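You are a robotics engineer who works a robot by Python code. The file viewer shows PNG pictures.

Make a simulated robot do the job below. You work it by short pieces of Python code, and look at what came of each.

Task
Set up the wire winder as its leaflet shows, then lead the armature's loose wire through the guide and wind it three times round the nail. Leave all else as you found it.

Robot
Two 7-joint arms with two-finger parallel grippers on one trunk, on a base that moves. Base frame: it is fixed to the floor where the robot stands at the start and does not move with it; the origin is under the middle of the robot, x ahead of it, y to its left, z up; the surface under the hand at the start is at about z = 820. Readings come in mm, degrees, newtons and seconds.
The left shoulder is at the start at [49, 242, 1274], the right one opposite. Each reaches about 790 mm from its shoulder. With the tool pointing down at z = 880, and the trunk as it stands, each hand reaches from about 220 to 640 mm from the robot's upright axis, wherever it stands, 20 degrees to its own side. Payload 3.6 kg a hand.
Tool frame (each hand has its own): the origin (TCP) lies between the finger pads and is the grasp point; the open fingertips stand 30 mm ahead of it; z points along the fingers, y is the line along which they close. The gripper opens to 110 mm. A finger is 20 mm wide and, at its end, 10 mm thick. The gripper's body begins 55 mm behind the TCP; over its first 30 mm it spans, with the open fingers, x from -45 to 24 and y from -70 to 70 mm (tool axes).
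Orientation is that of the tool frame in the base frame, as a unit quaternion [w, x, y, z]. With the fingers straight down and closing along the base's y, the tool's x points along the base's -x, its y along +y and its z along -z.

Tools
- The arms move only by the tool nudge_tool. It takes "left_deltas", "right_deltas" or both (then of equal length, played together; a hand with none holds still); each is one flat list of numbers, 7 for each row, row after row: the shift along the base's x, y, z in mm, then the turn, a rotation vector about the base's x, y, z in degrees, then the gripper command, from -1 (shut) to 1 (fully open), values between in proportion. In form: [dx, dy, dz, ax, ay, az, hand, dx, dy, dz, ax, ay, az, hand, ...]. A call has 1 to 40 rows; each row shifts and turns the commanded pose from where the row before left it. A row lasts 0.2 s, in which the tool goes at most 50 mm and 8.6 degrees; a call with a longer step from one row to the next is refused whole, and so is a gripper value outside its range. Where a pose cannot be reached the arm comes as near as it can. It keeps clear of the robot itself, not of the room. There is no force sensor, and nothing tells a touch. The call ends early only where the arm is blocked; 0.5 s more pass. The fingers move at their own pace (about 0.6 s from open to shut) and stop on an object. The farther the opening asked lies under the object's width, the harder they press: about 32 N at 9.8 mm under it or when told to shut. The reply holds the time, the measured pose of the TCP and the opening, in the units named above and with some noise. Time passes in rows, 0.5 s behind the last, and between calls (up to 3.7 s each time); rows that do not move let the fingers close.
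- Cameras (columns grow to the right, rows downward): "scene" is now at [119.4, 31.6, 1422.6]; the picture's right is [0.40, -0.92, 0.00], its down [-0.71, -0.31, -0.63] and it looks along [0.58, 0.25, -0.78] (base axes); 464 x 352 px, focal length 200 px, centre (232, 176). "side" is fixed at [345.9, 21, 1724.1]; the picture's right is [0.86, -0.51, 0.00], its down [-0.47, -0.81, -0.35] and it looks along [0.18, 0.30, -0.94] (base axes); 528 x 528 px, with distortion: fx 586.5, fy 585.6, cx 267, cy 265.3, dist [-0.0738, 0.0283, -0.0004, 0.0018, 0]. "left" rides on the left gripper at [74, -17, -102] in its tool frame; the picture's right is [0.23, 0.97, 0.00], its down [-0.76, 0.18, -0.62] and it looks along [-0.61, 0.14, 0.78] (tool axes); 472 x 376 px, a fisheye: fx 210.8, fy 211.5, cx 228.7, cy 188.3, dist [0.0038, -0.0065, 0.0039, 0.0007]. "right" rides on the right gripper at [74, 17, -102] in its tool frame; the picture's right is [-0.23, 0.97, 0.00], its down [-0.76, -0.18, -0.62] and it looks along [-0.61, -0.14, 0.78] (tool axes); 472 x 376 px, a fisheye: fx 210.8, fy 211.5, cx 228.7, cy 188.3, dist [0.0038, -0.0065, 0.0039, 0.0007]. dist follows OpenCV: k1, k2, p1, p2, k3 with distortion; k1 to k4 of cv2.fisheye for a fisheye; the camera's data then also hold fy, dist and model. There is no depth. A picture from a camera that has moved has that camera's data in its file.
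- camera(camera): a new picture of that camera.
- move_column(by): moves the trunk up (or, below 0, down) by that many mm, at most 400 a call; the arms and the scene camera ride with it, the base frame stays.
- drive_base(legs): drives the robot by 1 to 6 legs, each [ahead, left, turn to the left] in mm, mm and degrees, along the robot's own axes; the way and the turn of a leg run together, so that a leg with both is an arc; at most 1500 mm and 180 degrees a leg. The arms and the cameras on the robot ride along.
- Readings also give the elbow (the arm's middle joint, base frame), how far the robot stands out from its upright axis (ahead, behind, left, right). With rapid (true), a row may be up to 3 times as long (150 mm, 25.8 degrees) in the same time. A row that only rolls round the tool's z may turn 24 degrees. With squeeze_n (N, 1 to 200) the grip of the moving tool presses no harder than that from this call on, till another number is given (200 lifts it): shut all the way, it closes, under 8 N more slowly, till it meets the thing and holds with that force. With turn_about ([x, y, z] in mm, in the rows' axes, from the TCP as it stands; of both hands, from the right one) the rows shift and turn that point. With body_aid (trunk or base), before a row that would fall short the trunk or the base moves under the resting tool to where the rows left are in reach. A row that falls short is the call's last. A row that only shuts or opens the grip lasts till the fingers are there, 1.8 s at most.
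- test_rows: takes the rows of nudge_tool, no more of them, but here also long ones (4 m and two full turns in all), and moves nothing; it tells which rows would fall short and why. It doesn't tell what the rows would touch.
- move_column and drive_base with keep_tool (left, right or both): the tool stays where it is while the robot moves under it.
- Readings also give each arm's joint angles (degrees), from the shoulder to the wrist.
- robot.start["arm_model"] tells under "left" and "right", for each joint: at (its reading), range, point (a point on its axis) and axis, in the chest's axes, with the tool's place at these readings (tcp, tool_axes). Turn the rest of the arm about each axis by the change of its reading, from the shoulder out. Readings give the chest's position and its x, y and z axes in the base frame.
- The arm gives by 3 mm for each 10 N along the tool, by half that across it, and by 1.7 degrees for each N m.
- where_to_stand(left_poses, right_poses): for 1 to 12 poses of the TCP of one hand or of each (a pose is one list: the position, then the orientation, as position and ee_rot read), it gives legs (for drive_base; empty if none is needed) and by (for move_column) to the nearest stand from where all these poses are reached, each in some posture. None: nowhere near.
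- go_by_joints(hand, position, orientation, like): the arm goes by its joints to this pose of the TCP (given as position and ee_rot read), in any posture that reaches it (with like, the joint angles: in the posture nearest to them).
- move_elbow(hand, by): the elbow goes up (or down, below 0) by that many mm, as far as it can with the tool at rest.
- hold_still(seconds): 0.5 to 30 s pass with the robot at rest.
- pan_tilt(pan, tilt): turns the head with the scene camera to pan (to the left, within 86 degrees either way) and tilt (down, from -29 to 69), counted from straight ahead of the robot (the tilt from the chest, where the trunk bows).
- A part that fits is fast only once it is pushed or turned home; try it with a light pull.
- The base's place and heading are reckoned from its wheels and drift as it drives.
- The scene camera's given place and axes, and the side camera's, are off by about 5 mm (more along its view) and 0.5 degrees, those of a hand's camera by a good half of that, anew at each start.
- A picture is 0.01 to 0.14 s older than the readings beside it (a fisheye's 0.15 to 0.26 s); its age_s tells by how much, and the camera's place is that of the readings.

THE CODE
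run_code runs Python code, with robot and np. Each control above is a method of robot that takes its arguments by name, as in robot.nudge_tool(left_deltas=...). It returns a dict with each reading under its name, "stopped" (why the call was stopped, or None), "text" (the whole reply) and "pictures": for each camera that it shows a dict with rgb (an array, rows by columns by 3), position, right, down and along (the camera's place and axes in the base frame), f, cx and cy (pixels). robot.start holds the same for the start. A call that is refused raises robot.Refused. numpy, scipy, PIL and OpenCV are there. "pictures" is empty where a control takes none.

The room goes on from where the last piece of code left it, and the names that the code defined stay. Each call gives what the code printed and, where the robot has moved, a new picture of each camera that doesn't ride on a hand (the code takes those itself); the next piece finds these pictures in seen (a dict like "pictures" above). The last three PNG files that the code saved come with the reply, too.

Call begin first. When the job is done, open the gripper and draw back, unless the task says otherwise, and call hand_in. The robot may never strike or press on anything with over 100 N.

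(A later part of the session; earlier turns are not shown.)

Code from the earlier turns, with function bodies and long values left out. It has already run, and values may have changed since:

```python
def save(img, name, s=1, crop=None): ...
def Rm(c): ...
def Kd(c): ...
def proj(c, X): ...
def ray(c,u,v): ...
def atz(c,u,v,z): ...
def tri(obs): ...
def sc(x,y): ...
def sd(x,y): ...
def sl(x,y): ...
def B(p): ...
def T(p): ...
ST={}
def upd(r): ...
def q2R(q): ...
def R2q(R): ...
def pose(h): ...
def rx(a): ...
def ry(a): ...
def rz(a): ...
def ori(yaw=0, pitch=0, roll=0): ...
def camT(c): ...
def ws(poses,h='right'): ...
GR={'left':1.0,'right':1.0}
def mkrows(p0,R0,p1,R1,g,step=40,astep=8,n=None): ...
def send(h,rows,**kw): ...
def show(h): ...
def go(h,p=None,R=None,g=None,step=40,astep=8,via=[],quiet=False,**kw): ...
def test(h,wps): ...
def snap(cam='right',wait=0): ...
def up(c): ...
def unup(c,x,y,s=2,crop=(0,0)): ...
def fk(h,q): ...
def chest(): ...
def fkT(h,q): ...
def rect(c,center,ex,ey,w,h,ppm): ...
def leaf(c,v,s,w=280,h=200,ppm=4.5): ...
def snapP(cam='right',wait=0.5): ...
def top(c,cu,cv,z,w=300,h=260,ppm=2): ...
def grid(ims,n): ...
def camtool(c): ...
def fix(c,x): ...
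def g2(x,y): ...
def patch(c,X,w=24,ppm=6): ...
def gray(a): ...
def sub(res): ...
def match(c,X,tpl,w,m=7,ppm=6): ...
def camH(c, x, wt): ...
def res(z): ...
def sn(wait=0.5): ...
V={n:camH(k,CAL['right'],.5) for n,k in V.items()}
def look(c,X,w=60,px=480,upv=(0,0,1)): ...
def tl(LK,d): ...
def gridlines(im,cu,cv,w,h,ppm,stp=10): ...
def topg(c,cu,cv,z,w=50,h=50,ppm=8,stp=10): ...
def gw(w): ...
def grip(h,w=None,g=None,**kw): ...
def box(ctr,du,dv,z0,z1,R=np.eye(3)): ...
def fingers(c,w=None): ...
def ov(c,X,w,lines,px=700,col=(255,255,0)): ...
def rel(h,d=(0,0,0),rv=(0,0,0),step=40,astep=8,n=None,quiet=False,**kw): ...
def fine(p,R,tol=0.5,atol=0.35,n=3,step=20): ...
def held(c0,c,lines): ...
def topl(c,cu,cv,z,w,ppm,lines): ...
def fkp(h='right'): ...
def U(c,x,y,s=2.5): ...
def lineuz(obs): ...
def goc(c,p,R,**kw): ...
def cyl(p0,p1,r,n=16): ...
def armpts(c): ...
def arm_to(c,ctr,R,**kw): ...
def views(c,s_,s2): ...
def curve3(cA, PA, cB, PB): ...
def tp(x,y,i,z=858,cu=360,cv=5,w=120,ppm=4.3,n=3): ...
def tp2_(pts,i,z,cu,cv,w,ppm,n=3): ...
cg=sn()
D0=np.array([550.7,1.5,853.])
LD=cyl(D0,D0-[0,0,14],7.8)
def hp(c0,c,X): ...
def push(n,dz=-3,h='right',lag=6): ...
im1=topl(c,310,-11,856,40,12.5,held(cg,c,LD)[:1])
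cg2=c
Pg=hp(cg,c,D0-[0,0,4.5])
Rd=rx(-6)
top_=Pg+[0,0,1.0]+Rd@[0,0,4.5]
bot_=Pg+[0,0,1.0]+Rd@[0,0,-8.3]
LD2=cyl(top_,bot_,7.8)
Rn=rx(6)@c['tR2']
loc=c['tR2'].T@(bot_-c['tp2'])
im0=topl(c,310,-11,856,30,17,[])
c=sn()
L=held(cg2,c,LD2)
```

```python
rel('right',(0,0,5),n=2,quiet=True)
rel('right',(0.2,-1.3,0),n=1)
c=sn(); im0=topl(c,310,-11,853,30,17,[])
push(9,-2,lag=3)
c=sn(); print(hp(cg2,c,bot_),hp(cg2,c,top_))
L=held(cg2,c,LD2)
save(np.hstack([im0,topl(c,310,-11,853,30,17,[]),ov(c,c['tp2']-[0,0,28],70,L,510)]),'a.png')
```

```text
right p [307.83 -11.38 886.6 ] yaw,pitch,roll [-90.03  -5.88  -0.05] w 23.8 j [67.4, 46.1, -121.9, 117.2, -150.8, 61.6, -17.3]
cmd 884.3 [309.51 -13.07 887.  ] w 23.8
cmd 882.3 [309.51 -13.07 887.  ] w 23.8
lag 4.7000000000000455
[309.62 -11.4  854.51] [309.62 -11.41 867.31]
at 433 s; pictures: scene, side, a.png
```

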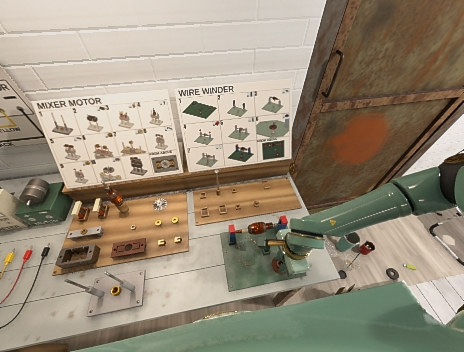

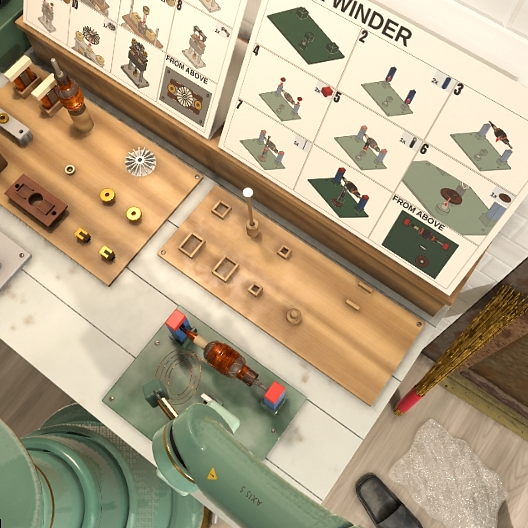

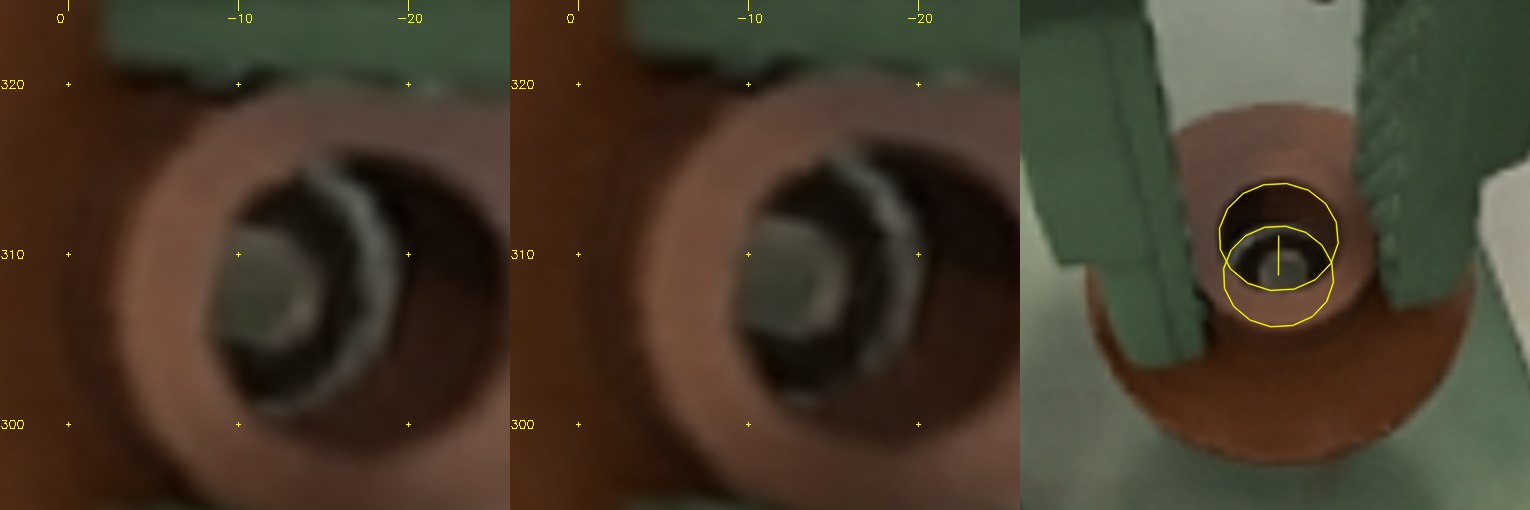

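```python
rel('right',(0,0,5),n=2,quiet=True)
rel('right',(-0.3,0.75,0),n=1)
rel('right',(0,0,-3.5),n=3)
def wiggle(r,n=8,dz=0,h='right'):
    pts=[(0,0)]+[(r*np.cos(a),r*np.sin(a)) for a in np.linspace(0,2*np.pi,n+1)]+[(0,0)]
    rows=[list(map(float,B((pts[i+1][0]-pts[i][0],pts[i+1][1]-pts[i][1],dz/(len(pts)-1)))))+[0,0,0,float(GR[h])] for i in range(len(pts)-1)]
    send(h,rows); show(h)
wiggle(0.7,dz=-1)
l=push(3,-2,lag=3)
c=sn(); print(hp(cg2,c,bot_),hp(cg2,c,top_))
L=held(cg2,c,LD2)
save(np.hstack([topl(c,310,-11,854,30,17,[]),ov(c,c['tp2']-[0,0,28],70,L,510)]),'a.png')
```

```text
right p [309.45 -11.41 889.2 ] yaw,pitch,roll [-90.13  -5.98  -0.12] w 23.8 j [67.4, 46.1, -121.7, 117.4, -150.8, 61.8, -17.3]
right p [308.8   -9.62 886.3 ] yaw,pitch,roll [-90.02  -6.01   0.14] w 23.8 j [67.0, 45.9, -121.6, 117.1, -151.2, 61.7, -17.1]
right p [308.83  -9.53 886.3 ] yaw,pitch,roll [-90.11  -6.01   0.14] w 23.8 j [67.0, 45.9, -121.6, 117.0, -150.9, 61.7, -17.3]
cmd 884.3 [308.83  -9.53 886.3 ] w 23.8
cmd 882.3 [308.87  -9.43 886.3 ] w 23.8
lag 4.0
[308.79  -9.39 853.93] [308.75  -9.37 866.73]
at 439 s; pictures: scene, side, a.png
```

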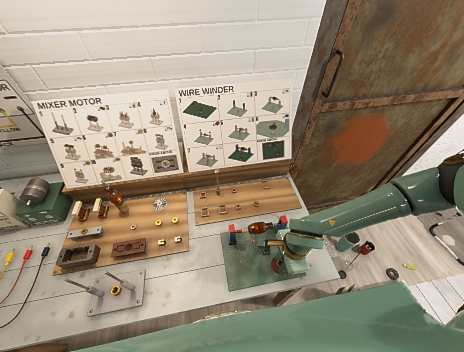

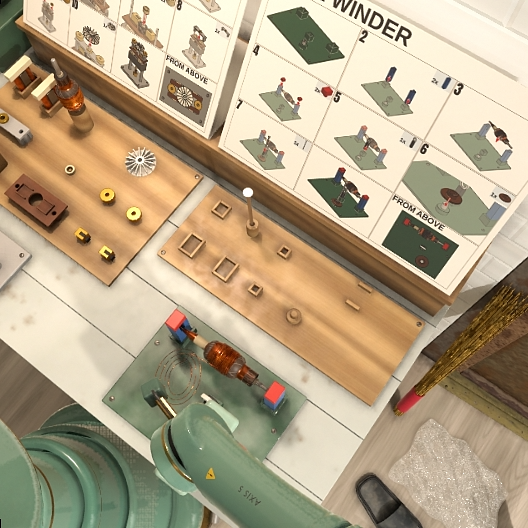

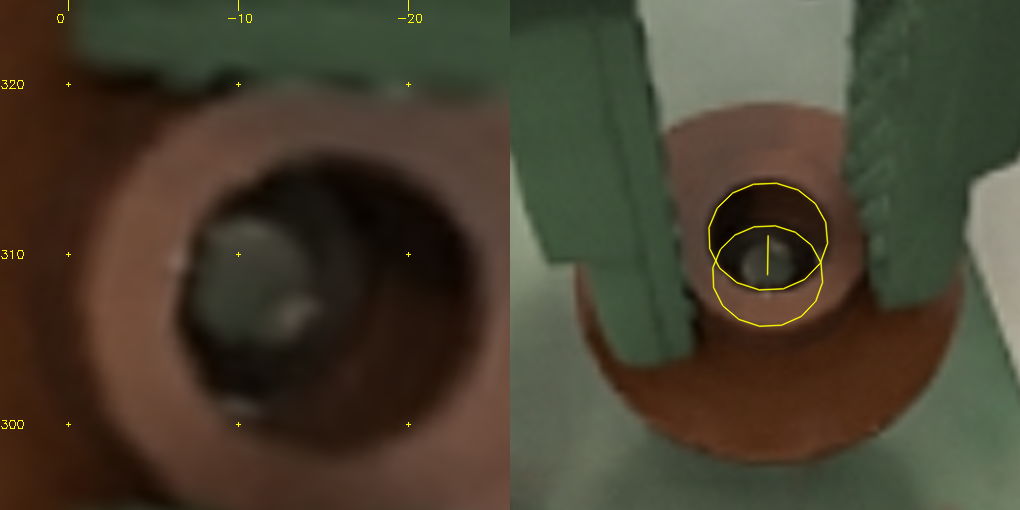

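```python
rel('right',(0.2,-0.2,7),n=3)
grip('right',27)
c=sn(1.0); L=held(cg2,c,LD2)
save(np.hstack([topl(c,310,-11,854,40,12.75,[]),ov(c,c['tp2']-[0,0,28],70,L,510)]),'a.png')
```

```text
right p [308.11 -11.5  887.  ] yaw,pitch,roll [-90.12  -5.94   0.04] w 23.8 j [67.0, 46.0, -121.5, 117.1, -150.9, 61.8, -17.4]
width 27.1
at 441 s; pictures: scene, side, a.png
```

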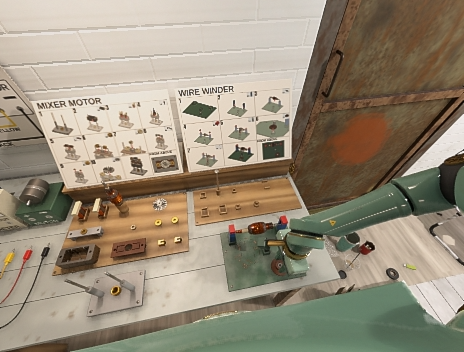

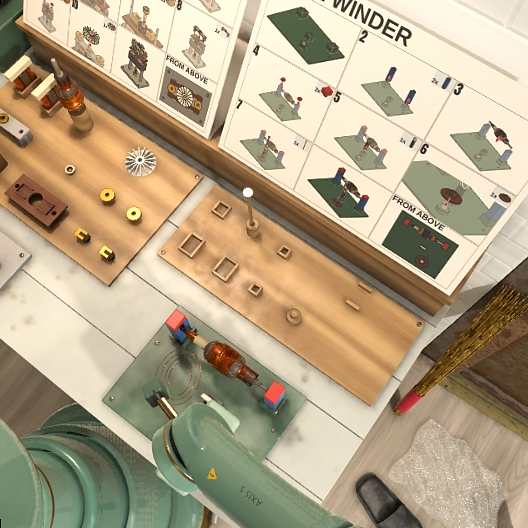

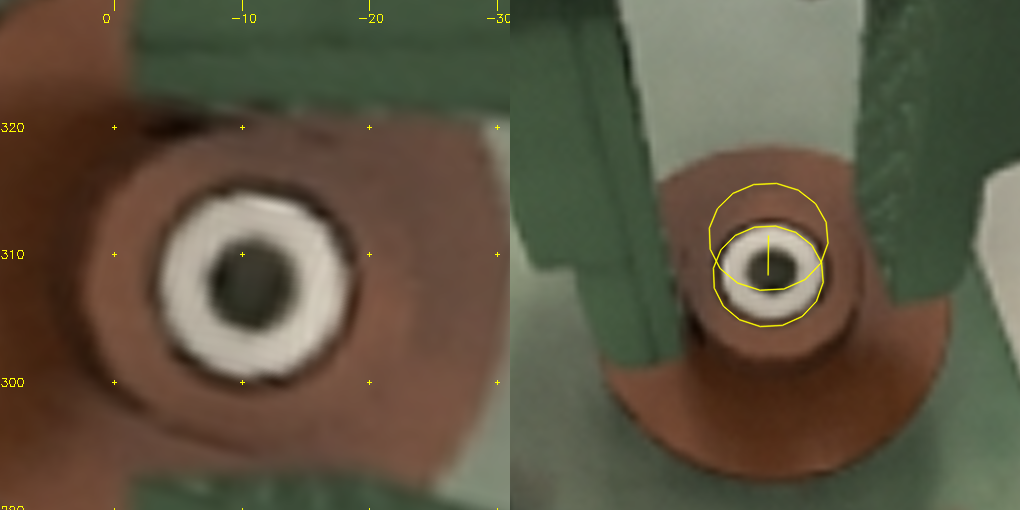

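```python
grip('right',32)
go('right',(308.5,-10.5,882),ori(-90),step=5)
push(7,-2.5,lag=4)
rel('right',(0,0,90),step=15)
c=sn(); im0=ov(c,(309,-10,850),80,[],500)
go('right',(470,60,1200),ori(-20),via=[((360,0,1050),ori(-90))])
r=upd(robot.move_column(by=-185)); print(chest()[0]); show('right'); show('left')
go('right',(600,141,1040),ori(0),via=[((520,120,1050),ori(0))])
N1=sn()
go('right',(575,141,1000),ori(-45)); N2=sn()
LK=[look(k,X,40,380) for X in[(624,141,975),(628,141,865)] for k in [N1,N2,V['b']]]
save(grid([l[0] for l in LK],3),'b.png'); save(im0,'a.png')
```

```text
width 31.6
right p [309.57 -10.6  882.4 ] yaw,pitch,roll [-90.15   0.13   0.22] w 31.6 j [67.9, 41.5, -122.9, 116.1, -153.4, 69.5, -15.9]
cmd 879.9 [309.05 -11.57 880.1 ] w 31.6
cmd 877.4 [308.59  -9.86 878.1 ] w 31.6
cmd 874.9 [309.01 -10.9  875.5 ] w 31.6
cmd 872.4 [309.76 -11.44 873.4 ] w 31.6
cmd 869.9 [309.9  -12.15 870.9 ] w 31.6
cmd 867.4 [309.94 -12.05 870.8 ] w 31.6
cmd 864.9 [310.07 -12.   870.8 ] w 31.6
lag 5.899999999999977
right p [309.43 -10.43 955.7 ] yaw,pitch,roll [-90.06   0.16  -0.03] w 31.6 j [78.2, 45.6, -122.8, 128.4, -148.9, 76.9, -17.5]
right p [ 470.28   60.69 1201.9 ] yaw,pitch,roll [-19.69  -0.11   0.  ] w 31.6 j [113.6, 30.6, -110.1, 105.4, -101.6, 92.0, -118.0]
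[ 102.92  183.51 1174.7 ]
right p [ 470.62   58.15 1017.5 ] yaw,pitch,roll [-20.04  -0.11   0.  ] w 31.6 j [118.1, 34.5, -105.2, 115.7, -106.4, 95.4, -110.9]
left p [ 351.56  661.1  1095.9 ] yaw,pitch,roll [-0.17 -1.01  0.2 ] w 110.2 j [-62.4, 80.6, 97.1, 120.2, 164.3, -151.8, 86.3]
right p [ 599.95  142.8  1038.3 ] yaw,pitch,roll [ 0.42 -0.09  0.14] w 31.6 j [116.3, 9.8, -107.2, 71.4, -99.6, 99.2, -153.4]
right p [ 574.73  140.65 1000.  ] yaw,pitch,roll [-45.16   0.22   0.04] w 31.6 j [112.1, 13.2, -105.7, 80.8, -104.4, 95.7, -99.4]
at 459 s; pictures: scene, side, b.png, a.png
```

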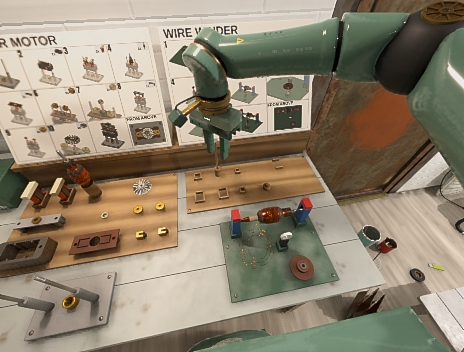

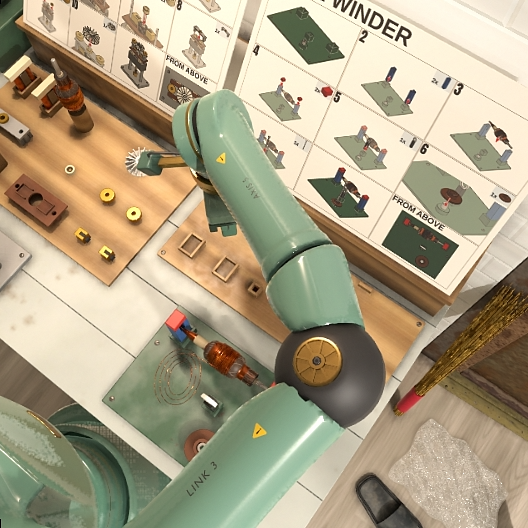

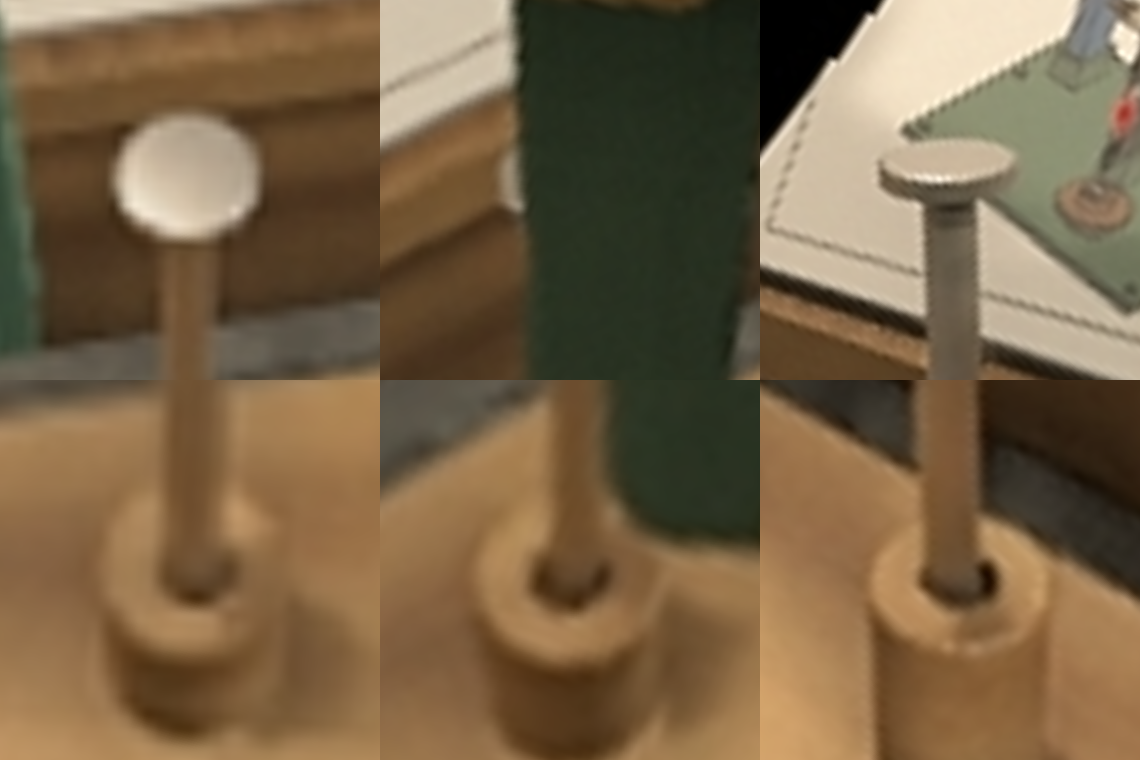

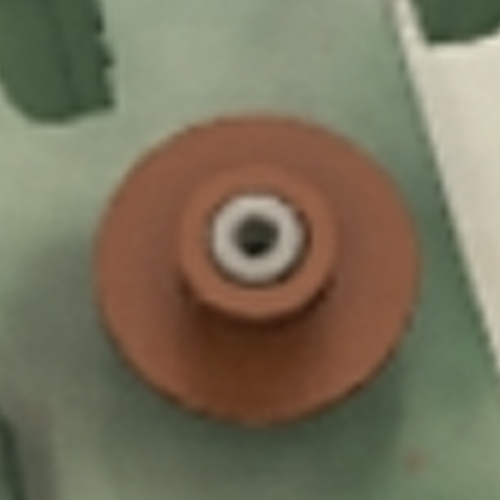

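```python
nl=tl(LK,{'head':[(0,187,172),(2,188,160)],'hold':[(3,194,192),(4,192,192),(5,200,203)]})
RN=ori(90,45); zN=RN[:,2]; G=np.array([628.3,141,945.])
grip('right',30)
go('right',(520,40,1030),ori(-45),quiet=True)
go('right',(520,20,1030),ori(-270),via=[(None,ori(-130)),(None,ori(-200))])
test('right',[((580,20,1010),RN),(G-90*zN,RN),(G-15*zN,RN),(G-15*zN+[0,0,60],RN)])
```

```text
head [624.19 141.27 978.18] [array([ 0. , -0.1]), array([-0.1,  0.1])]
hold [628.62 140.32 862.66] [array([-0.1,  0.1]), array([0.1, 0. ]), array([ 0. , -0.2])]
width 29.9
right p [ 518.72   17.32 1030.2 ] yaw,pitch,roll [89.69  0.03 -0.25] w 29.9 j [102.7, 39.5, -85.8, 106.4, -125.0, 117.1, 118.1]
every row is in reach
at 467 s; pictures: scene, side
```

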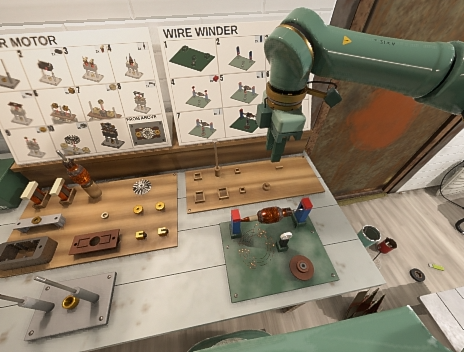

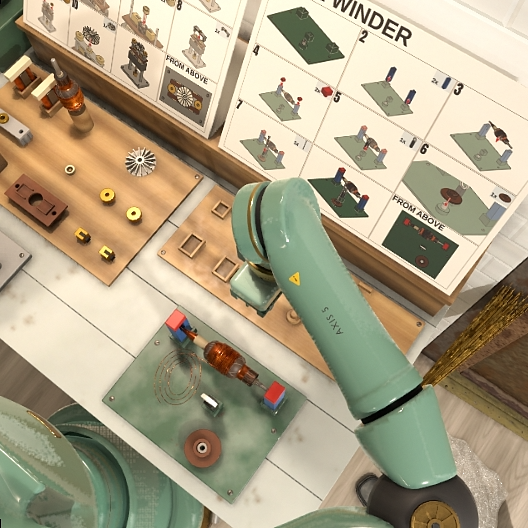

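```python
go('right',G-90*zN,RN,via=[((580,20,1020),RN)])
c=sn()
LN=cyl((624.2,141.3,978),(624.3,141.3,975.5),7.2)+[np.array([[624.2,141.3,978],[629,140.5,828]])]
im0=ov(c,(627,141,920),170,LN+fingers(c),700)
goc(c,G-40*zN,RN,step=15); c=sn()
goc(c,G-15*zN,RN,step=8); c=sn(); print(c['tp2'],G-15*zN)
save(np.hstack([im0,ov(c,(627,141,920),170,LN+fingers(c),700)]),'a.png')
```

```text
right p [ 627.3    77.51 1008.4 ] yaw,pitch,roll [90.26 44.98 -0.05] w 29.9 j [80.2, 33.2, -63.4, 76.5, -99.0, 87.3, 100.1]
right p [628.8  112.16 972.6 ] yaw,pitch,roll [90.27 44.98 -0.33] w 29.9 j [77.3, 28.6, -64.5, 74.8, -100.9, 82.3, 102.4]
right p [628.32 130.81 956.5 ] yaw,pitch,roll [89.84 45.14  0.53] w 29.9 j [76.0, 25.9, -65.1, 73.1, -101.6, 80.4, 103.1]
[628.09 131.24 956.15] [628.3  130.39 955.61]
at 473 s; pictures: scene, side, a.png
```

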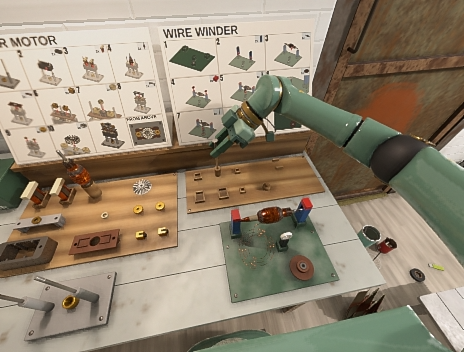

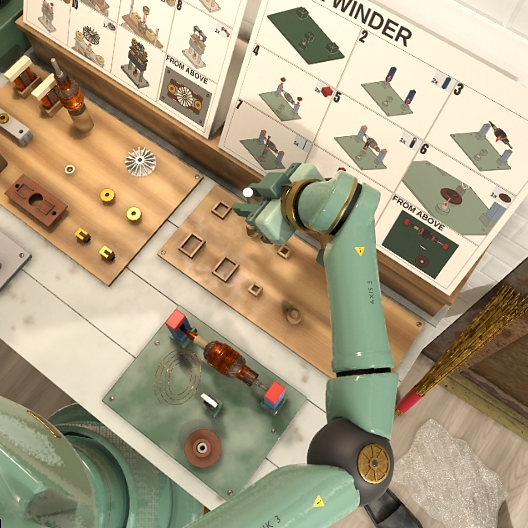

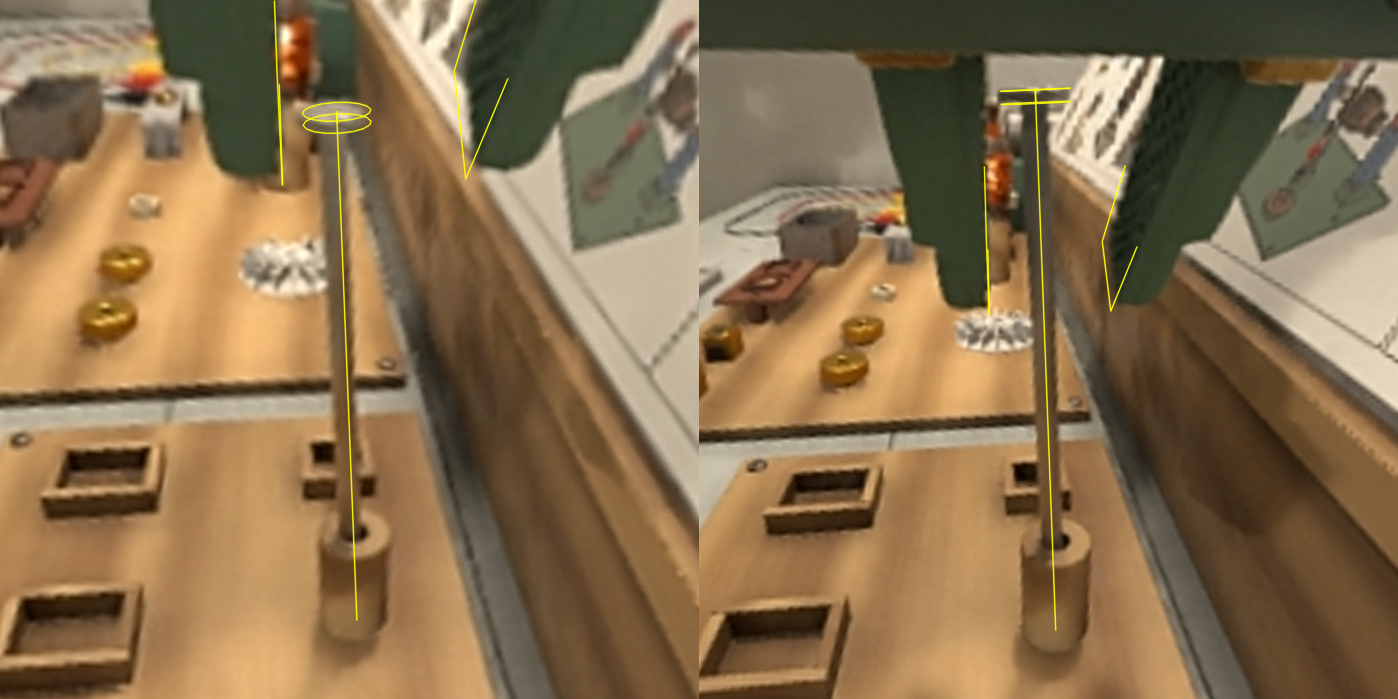

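```python
grip('right',g=-1)
cg=sn(); print(cg['tp2'])
u0=cg['tp2'][0]
LN=cyl((u0,141.2,978),(u0,141.2,975.5),7.2)[:2]+[np.array([[u0,141.2,978],[u0,140.7,828]])]
rel('right',(0,0,45),step=6,quiet=True); rel('right',(-50,0,40),step=15)
c=sn(); s_=snap('scene'); s2=snap('side')
L=held(cg,c,LN); X=L[2].mean(0)
save(np.hstack([ov(c,X,180,L,600),ov(s_,X,180,L,600),ov(s2,X,180,L,600)]),'a.png')
```

```text
width 4.6
[628.57 131.58 955.37]
right p [ 579.92  130.85 1040.3 ] yaw,pitch,roll [89.81 45.23  0.44] w 4.6 j [81.0, 32.8, -62.6, 91.3, -102.4, 84.1, 117.6]
at 478 s; pictures: scene, side, a.png
```

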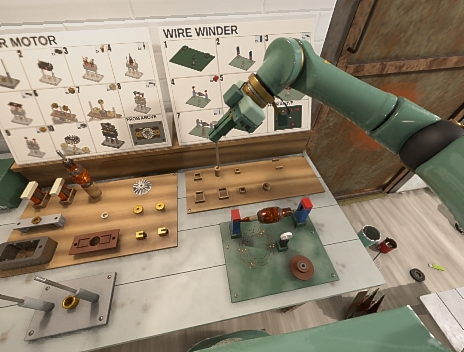

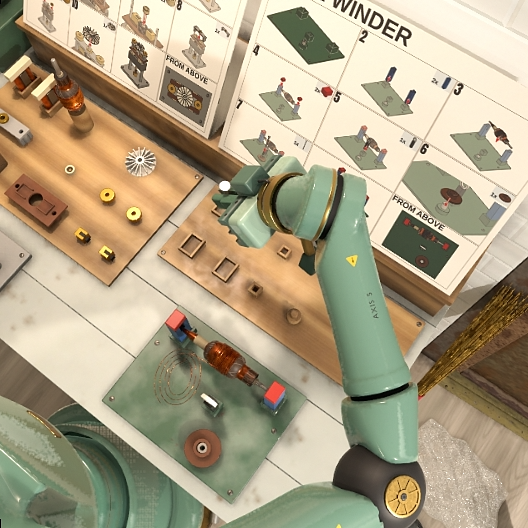

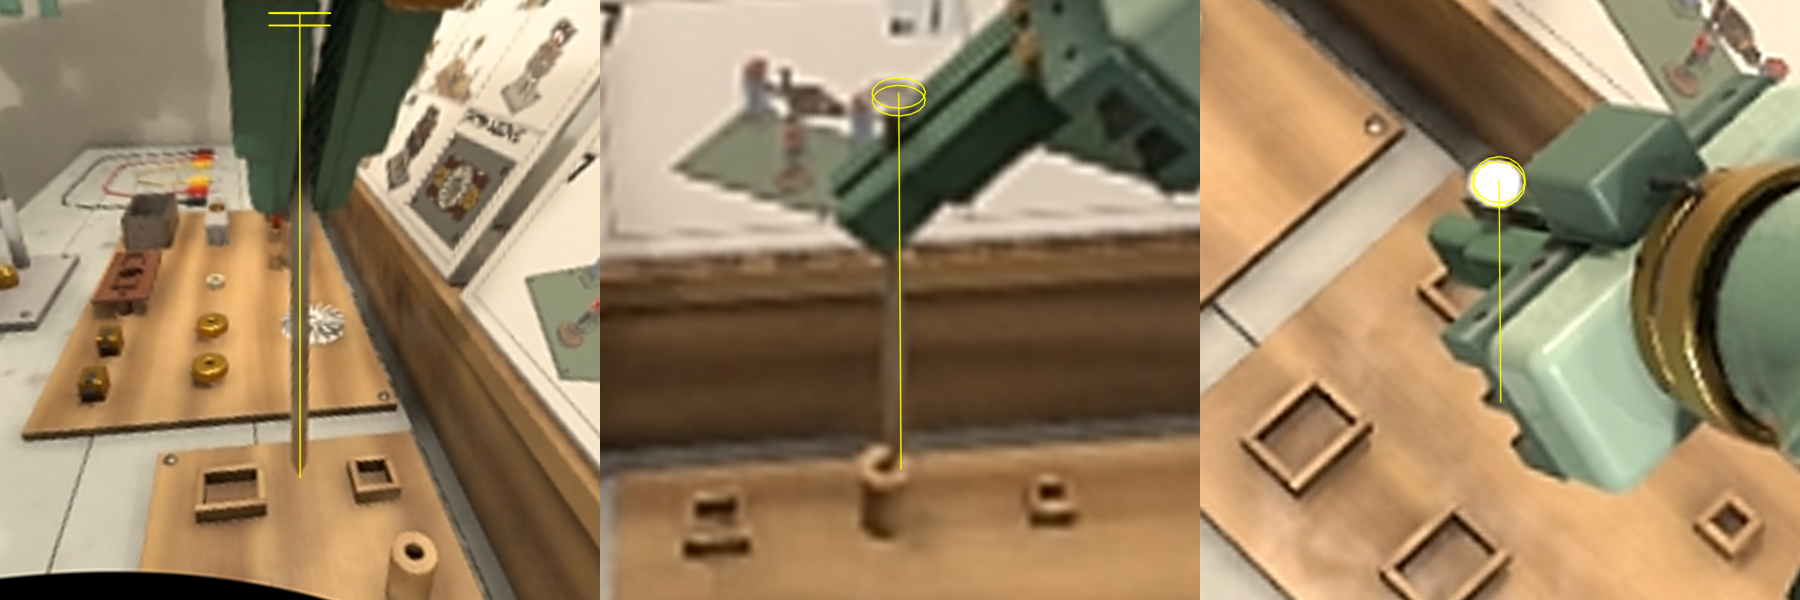

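```python
tip0=np.array([u0,140.7,828.]); offN=cg['tp2']-tip0
go('right',(480,30,1090),RN,via=[((560,110,1090),RN)],step=25)
r=upd(robot.move_column(by=220,keep_tool='right')); print(chest()[0]); show('right')
P_=np.array([308.8,-10.6,0])
test('right',[(P_+offN+[0,0,960],RN),(P_+offN+[0,0,870],RN),(P_+offN+[0,0,828],RN)])
```

```text
right p [ 478.56   30.7  1090.8 ] yaw,pitch,roll [90.23 44.68 -0.07] w 4.6 j [77.9, 57.1, -52.9, 117.1, -93.4, 88.2, 121.2]
[  54.96  183.04 1390.4 ]
right p [ 479.15   29.26 1090.5 ] yaw,pitch,roll [90.23 44.68 -0.07] w 4.6 j [51.7, 49.8, -65.4, 97.8, -96.8, 68.2, 102.2]
every row is in reach
at 484 s; pictures: scene, side
```

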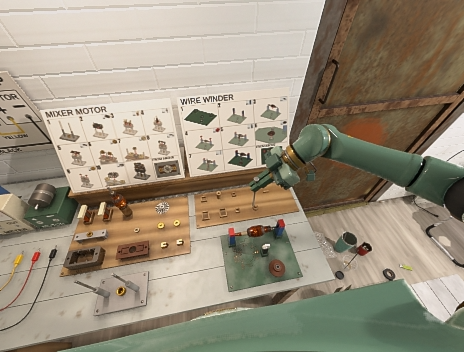

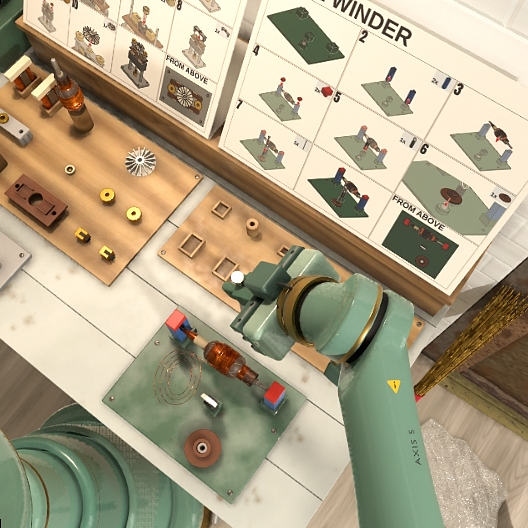

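```python
go('right',P_+offN+[0,0,900],RN,via=[(P_+offN+[0,0,960],RN)],step=25)
c=sn(); print(hp(cg,c,tip0))
Rg=cg['tR2']
goc(c,P_+offN+[0,0,866],Rg,step=10)
c=sn(); print(hp(cg,c,tip0)); s_=snap('scene')
L=held(cg,c,LN); t=hp(cg,c,tip0)
drop=[np.array([t,[t[0],t[1],854]])]
save(np.hstack([topl(c,309,-10,854,40,14,cyl([t[0],t[1],854],[t[0],t[1],853],2.85)[:1]),ov(c,(309,-10,862),50,drop,560),ov(s_,(309,-10,900),140,L,560)]),'a.png')
```

```text
right p [ 308.26  -20.14 1027.9 ] yaw,pitch,roll [89.82 45.24  0.16] w 4.6 j [26.8, 72.5, -66.8, 122.3, -94.3, 43.4, 103.3]
[308.8  -10.45 901.  ]
right p [309.92 -19.54 993.6 ] yaw,pitch,roll [89.77 45.18  0.29] w 4.6 j [24.6, 68.9, -67.9, 116.5, -93.4, 41.8, 99.0]
[309.9  -10.63 866.73]
at 489 s; pictures: scene, side, a.png
```

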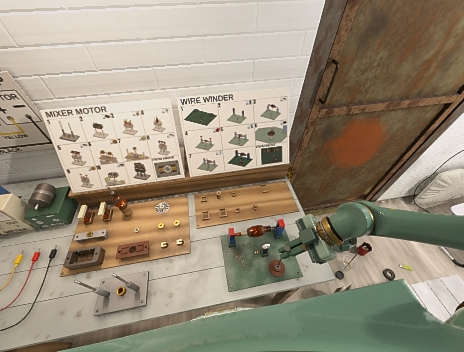

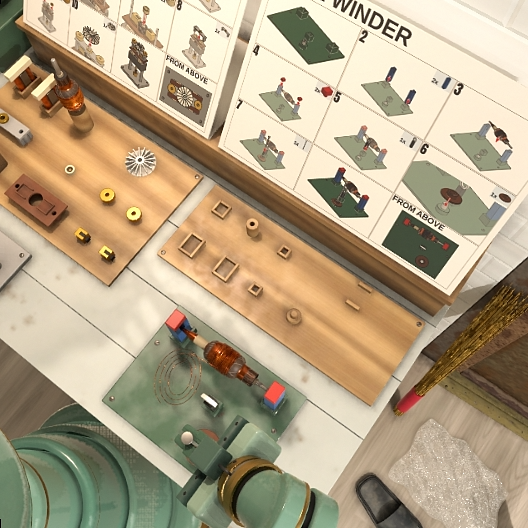

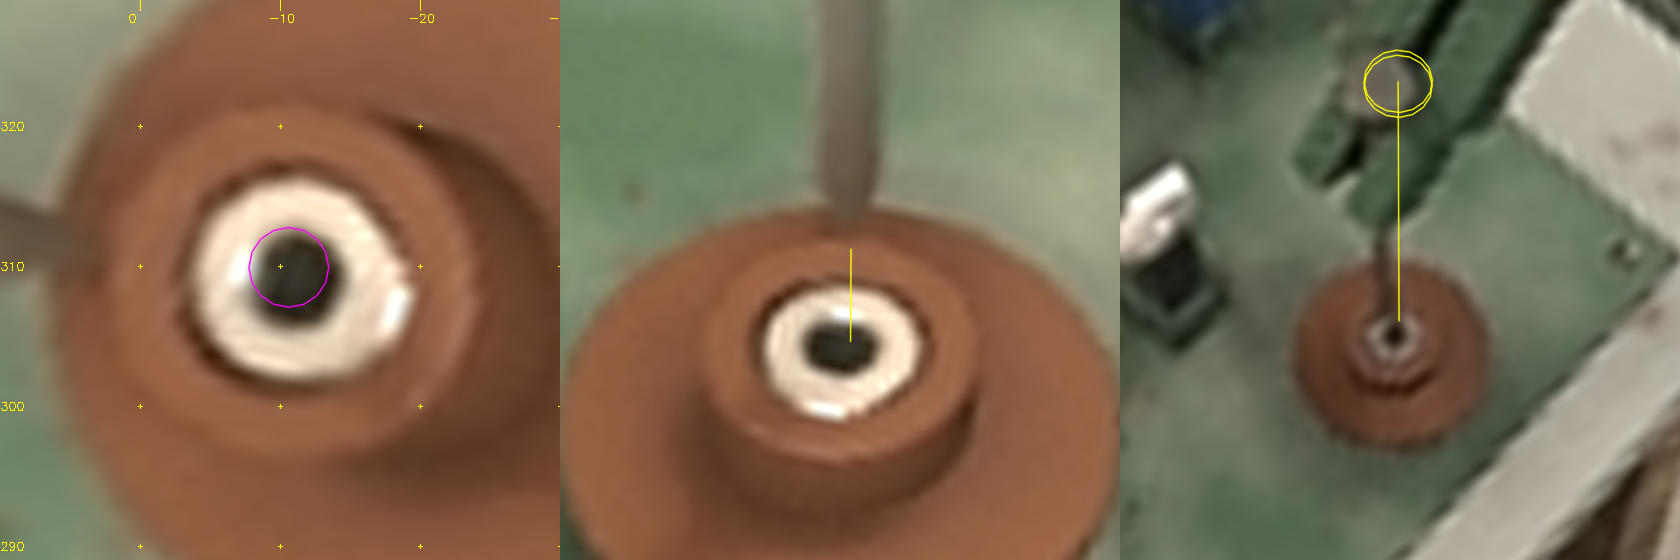

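```python
rel('right',(-0.6,-1.4,-11),n=3)
c=sn(); t=hp(cg,c,tip0); print(t); s_=snap('scene')
im0=ov(c,(309,-10,862),40,[],500); im1=ov(s_,(309,-10,870),70,[],500)
save(np.hstack([im0,im1]),'a.png')
```

```text
right p [309.47 -20.87 981.5 ] yaw,pitch,roll [89.86 45.29  0.32] w 4.6 j [23.8, 67.8, -68.1, 114.4, -92.5, 41.2, 96.9]
[308.98 -11.86 854.56]
at 490 s; pictures: scene, side, a.png
```

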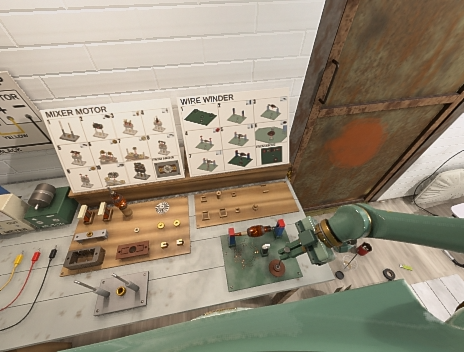

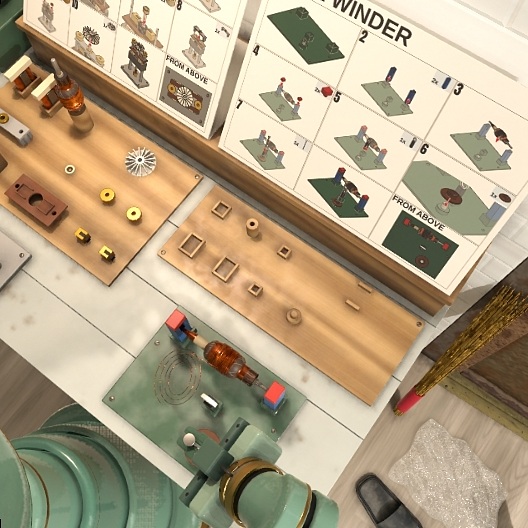

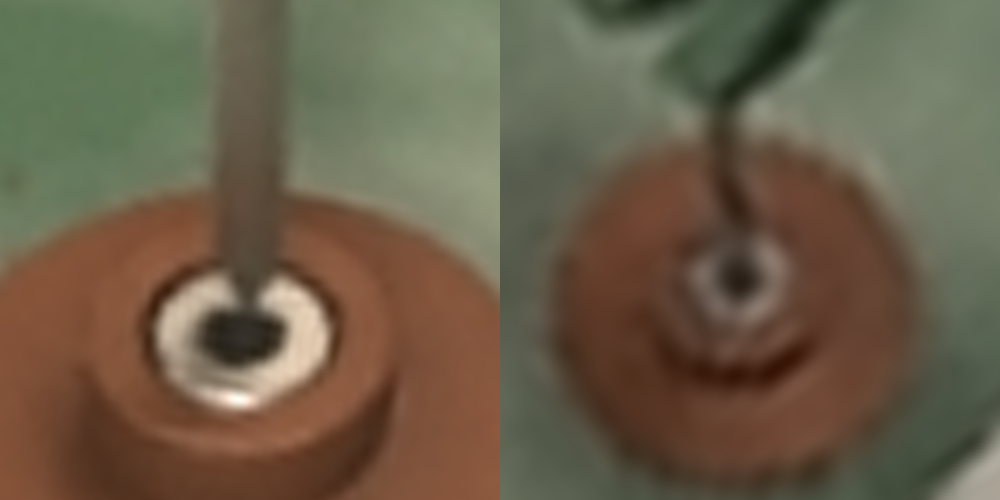

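```python
l=push(4,-3,lag=3)
c=sn(); im0=ov(c,(309,-10,862),40,[],500)
if l<3: l=push(9,-2.5,lag=4)
c=sn(); t=hp(cg,c,tip0); print(t)
save(np.hstack([im0,ov(c,(309,-10,862),40,[],500),ov(c,(309,-10,915),150,held(cg,c,LN),500)]),'a.png')
```

```text
cmd 978.5 [308.32 -21.03 979.5 ] w 4.6
cmd 975.5 [309.53 -20.46 976.3 ] w 4.6
cmd 972.5 [309.84 -21.02 972.5 ] w 4.6
cmd 969.5 [308.55 -20.48 969.7 ] w 4.6
cmd 967.0 [308.81 -20.37 967.6 ] w 4.6
cmd 964.5 [308.26 -20.9  964.9 ] w 4.6
cmd 962.0 [307.96 -21.1  962.8 ] w 4.6
cmd 959.5 [307.88 -21.28 960.2 ] w 4.6
cmd 957.0 [308.7  -20.65 957.1 ] w 4.6
cmd 954.5 [310.07 -19.71 955.1 ] w 4.6
cmd 952.0 [308.96 -21.3  954.  ] w 4.6
cmd 949.5 [308.96 -21.3  954.  ] w 4.6
lag 4.5
[308.63 -11.66 826.65]
at 500 s; pictures: scene, side, a.png
```

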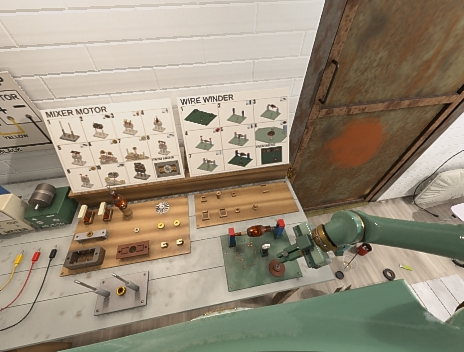

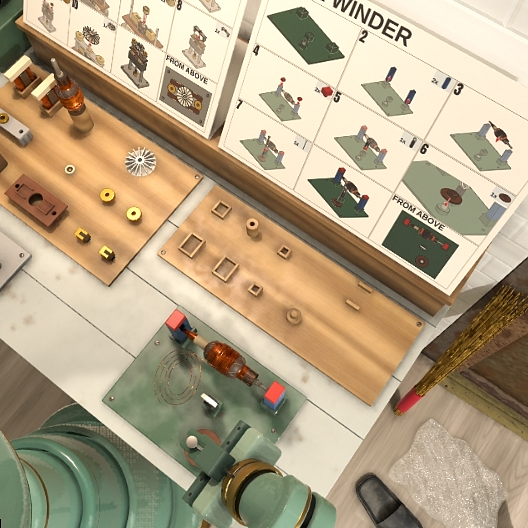

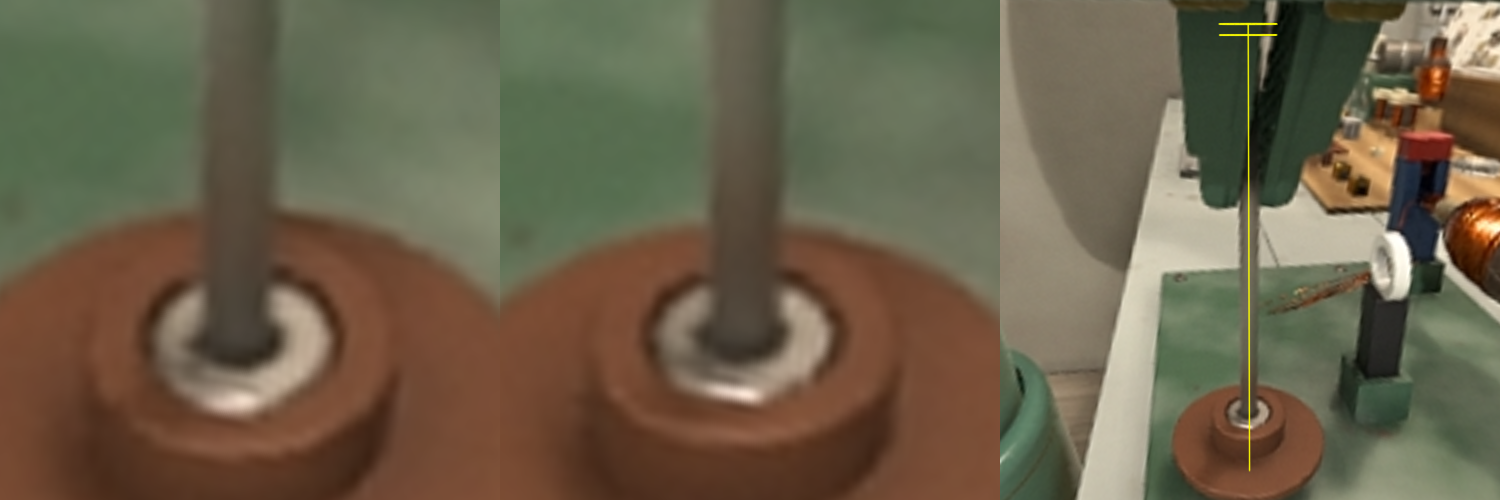

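```python
push(1,-2.5); rel('right',(0,0,6.5),n=2)
grip('right',34)
rel('right',-70*zN,step=15)
c=sn(); save(up(c),'a.png',2.5); W=[c]
go('right',(330,-90,1060),ori(90,20),g=1)
W.append(sn())
s2=snap('side'); save(look(s2,(370,30,880),280,900,(1,0,0))[0],'b.png')
```

```text
cmd 951.5 [308.96 -21.3  954.  ] w 4.6
right p [308.96 -21.3  954.  ] yaw,pitch,roll [89.86 45.15  0.08] w 4.6 j [22.0, 64.7, -68.6, 109.4, -91.1, 40.2, 92.8]
width 33.6
right p [ 309.39  -70.66 1004.1 ] yaw,pitch,roll [89.86 45.15  0.08] w 33.6 j [21.8, 75.8, -64.0, 114.4, -80.6, 44.5, 84.1]
right p [ 329.59  -89.4  1059.5 ] yaw,pitch,roll [90.25 19.9  -0.25] w 109.8 j [37.5, 77.4, -64.5, 129.3, -122.3, 71.0, 117.6]
at 505 s; pictures: scene, side, a.png, b.png
```

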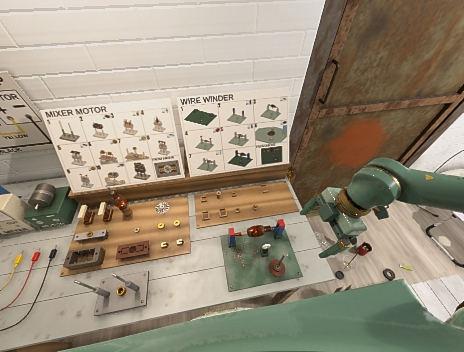

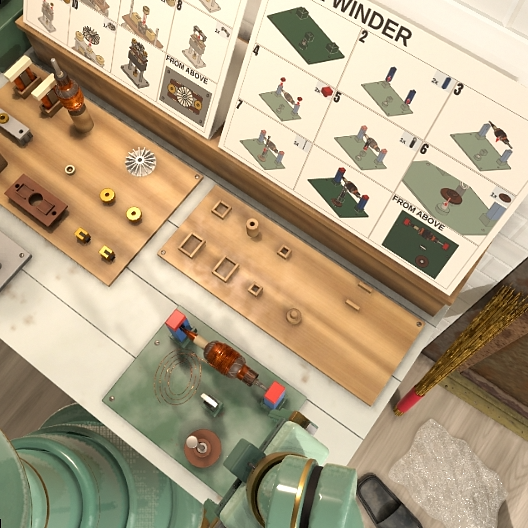

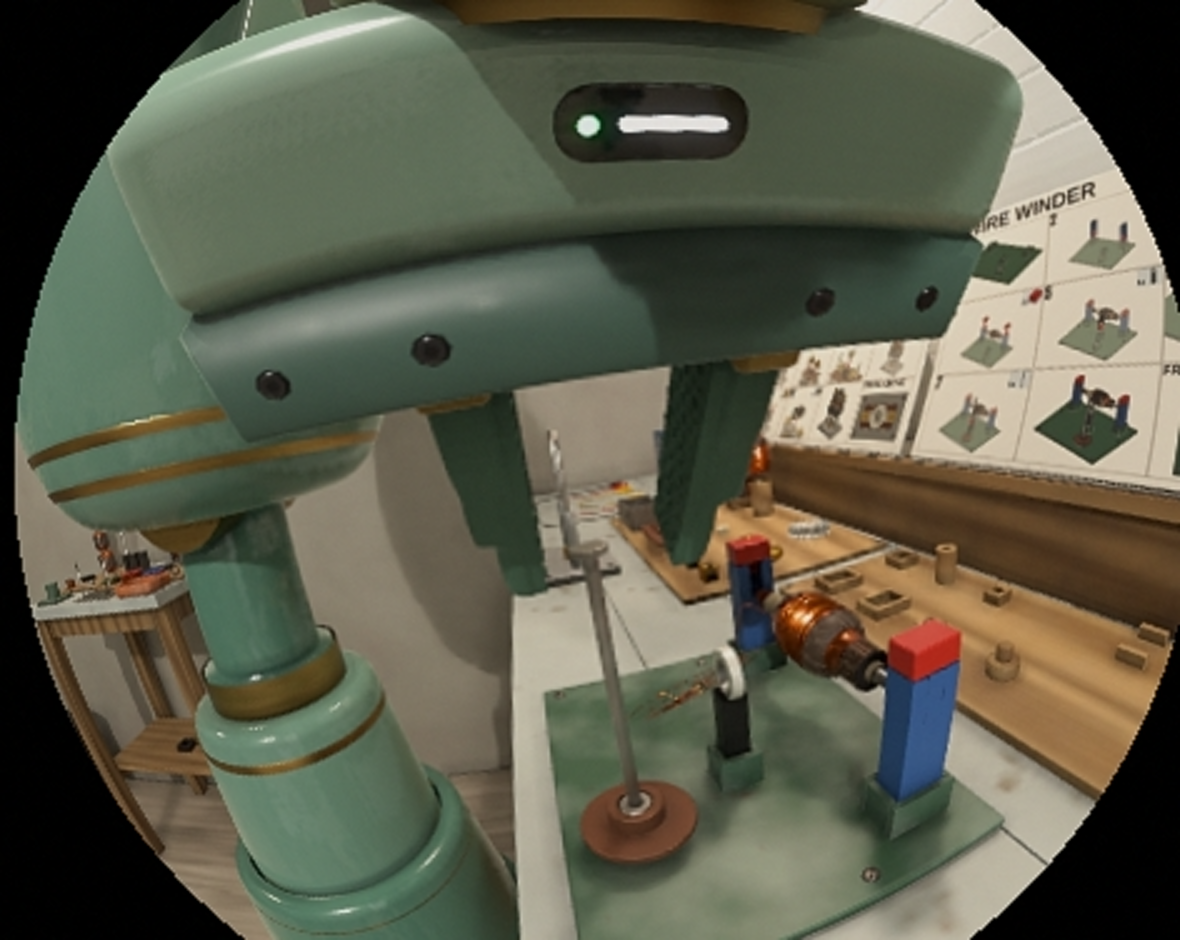

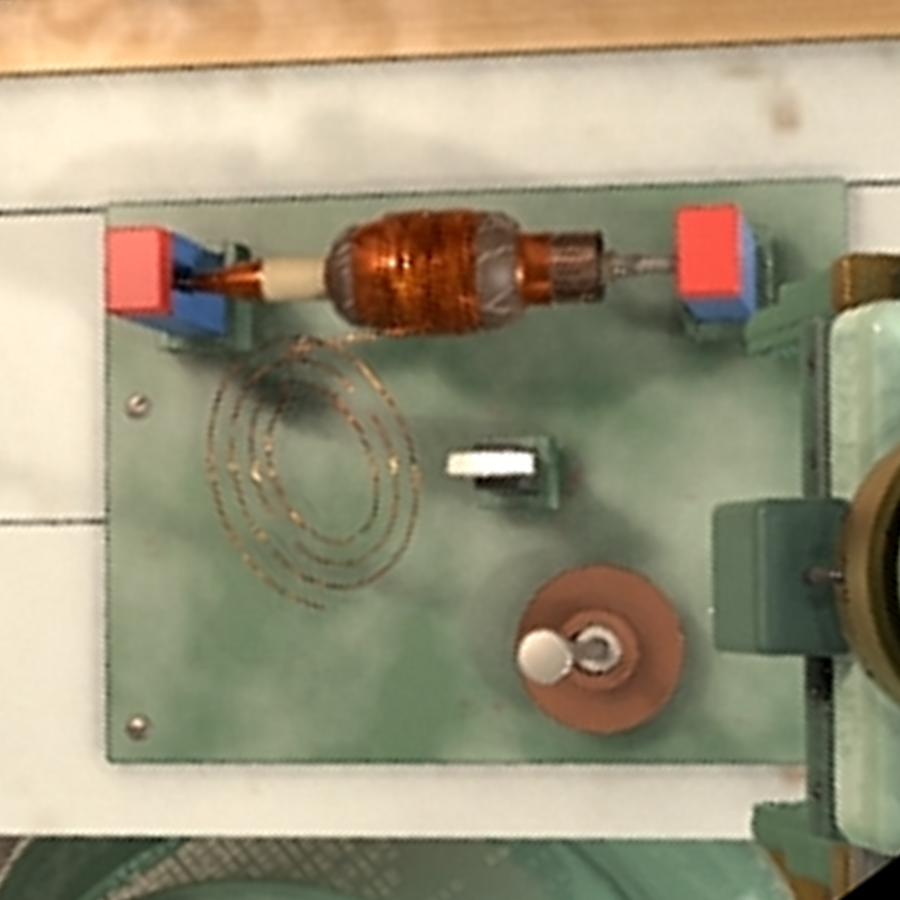

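```python
go('right',(380,60,1060),ori(-270),quiet=True)
r=upd(robot.move_column(by=-80,keep_tool='right')); print(chest()[0])
grip('right',50)
go('right',(350,100,1040),ori(-180),quiet=True)
go('right',(335,100,960),ori(-180)); W=[sn()]
go('right',(335,95,960),ori(-90)); W.append(sn())
go('right',(375,105,960),ori(-20)); W.append(sn())
save(grid([topg(k,365,80,855,120,120,4.3) for k in W],3),'a.png')
```

```text
[  67.78  182.29 1311.8 ]
width 50.2
right p [336.86 100.   960.2 ] yaw,pitch,roll [179.94  -0.     0.  ] w 50.2 j [73.8, 28.5, -103.7, 123.4, -147.0, 97.4, 69.5]
right p [334.04  96.41 961.6 ] yaw,pitch,roll [-89.64  -0.03   0.25] w 50.2 j [89.6, 23.7, -120.3, 124.5, -134.8, 78.6, -6.1]
right p [374.49 103.75 960.  ] yaw,pitch,roll [-19.69   0.22  -0.35] w 50.2 j [99.8, 16.0, -129.6, 115.8, -119.0, 62.9, -75.9]
at 519 s; pictures: scene, side, a.png
```

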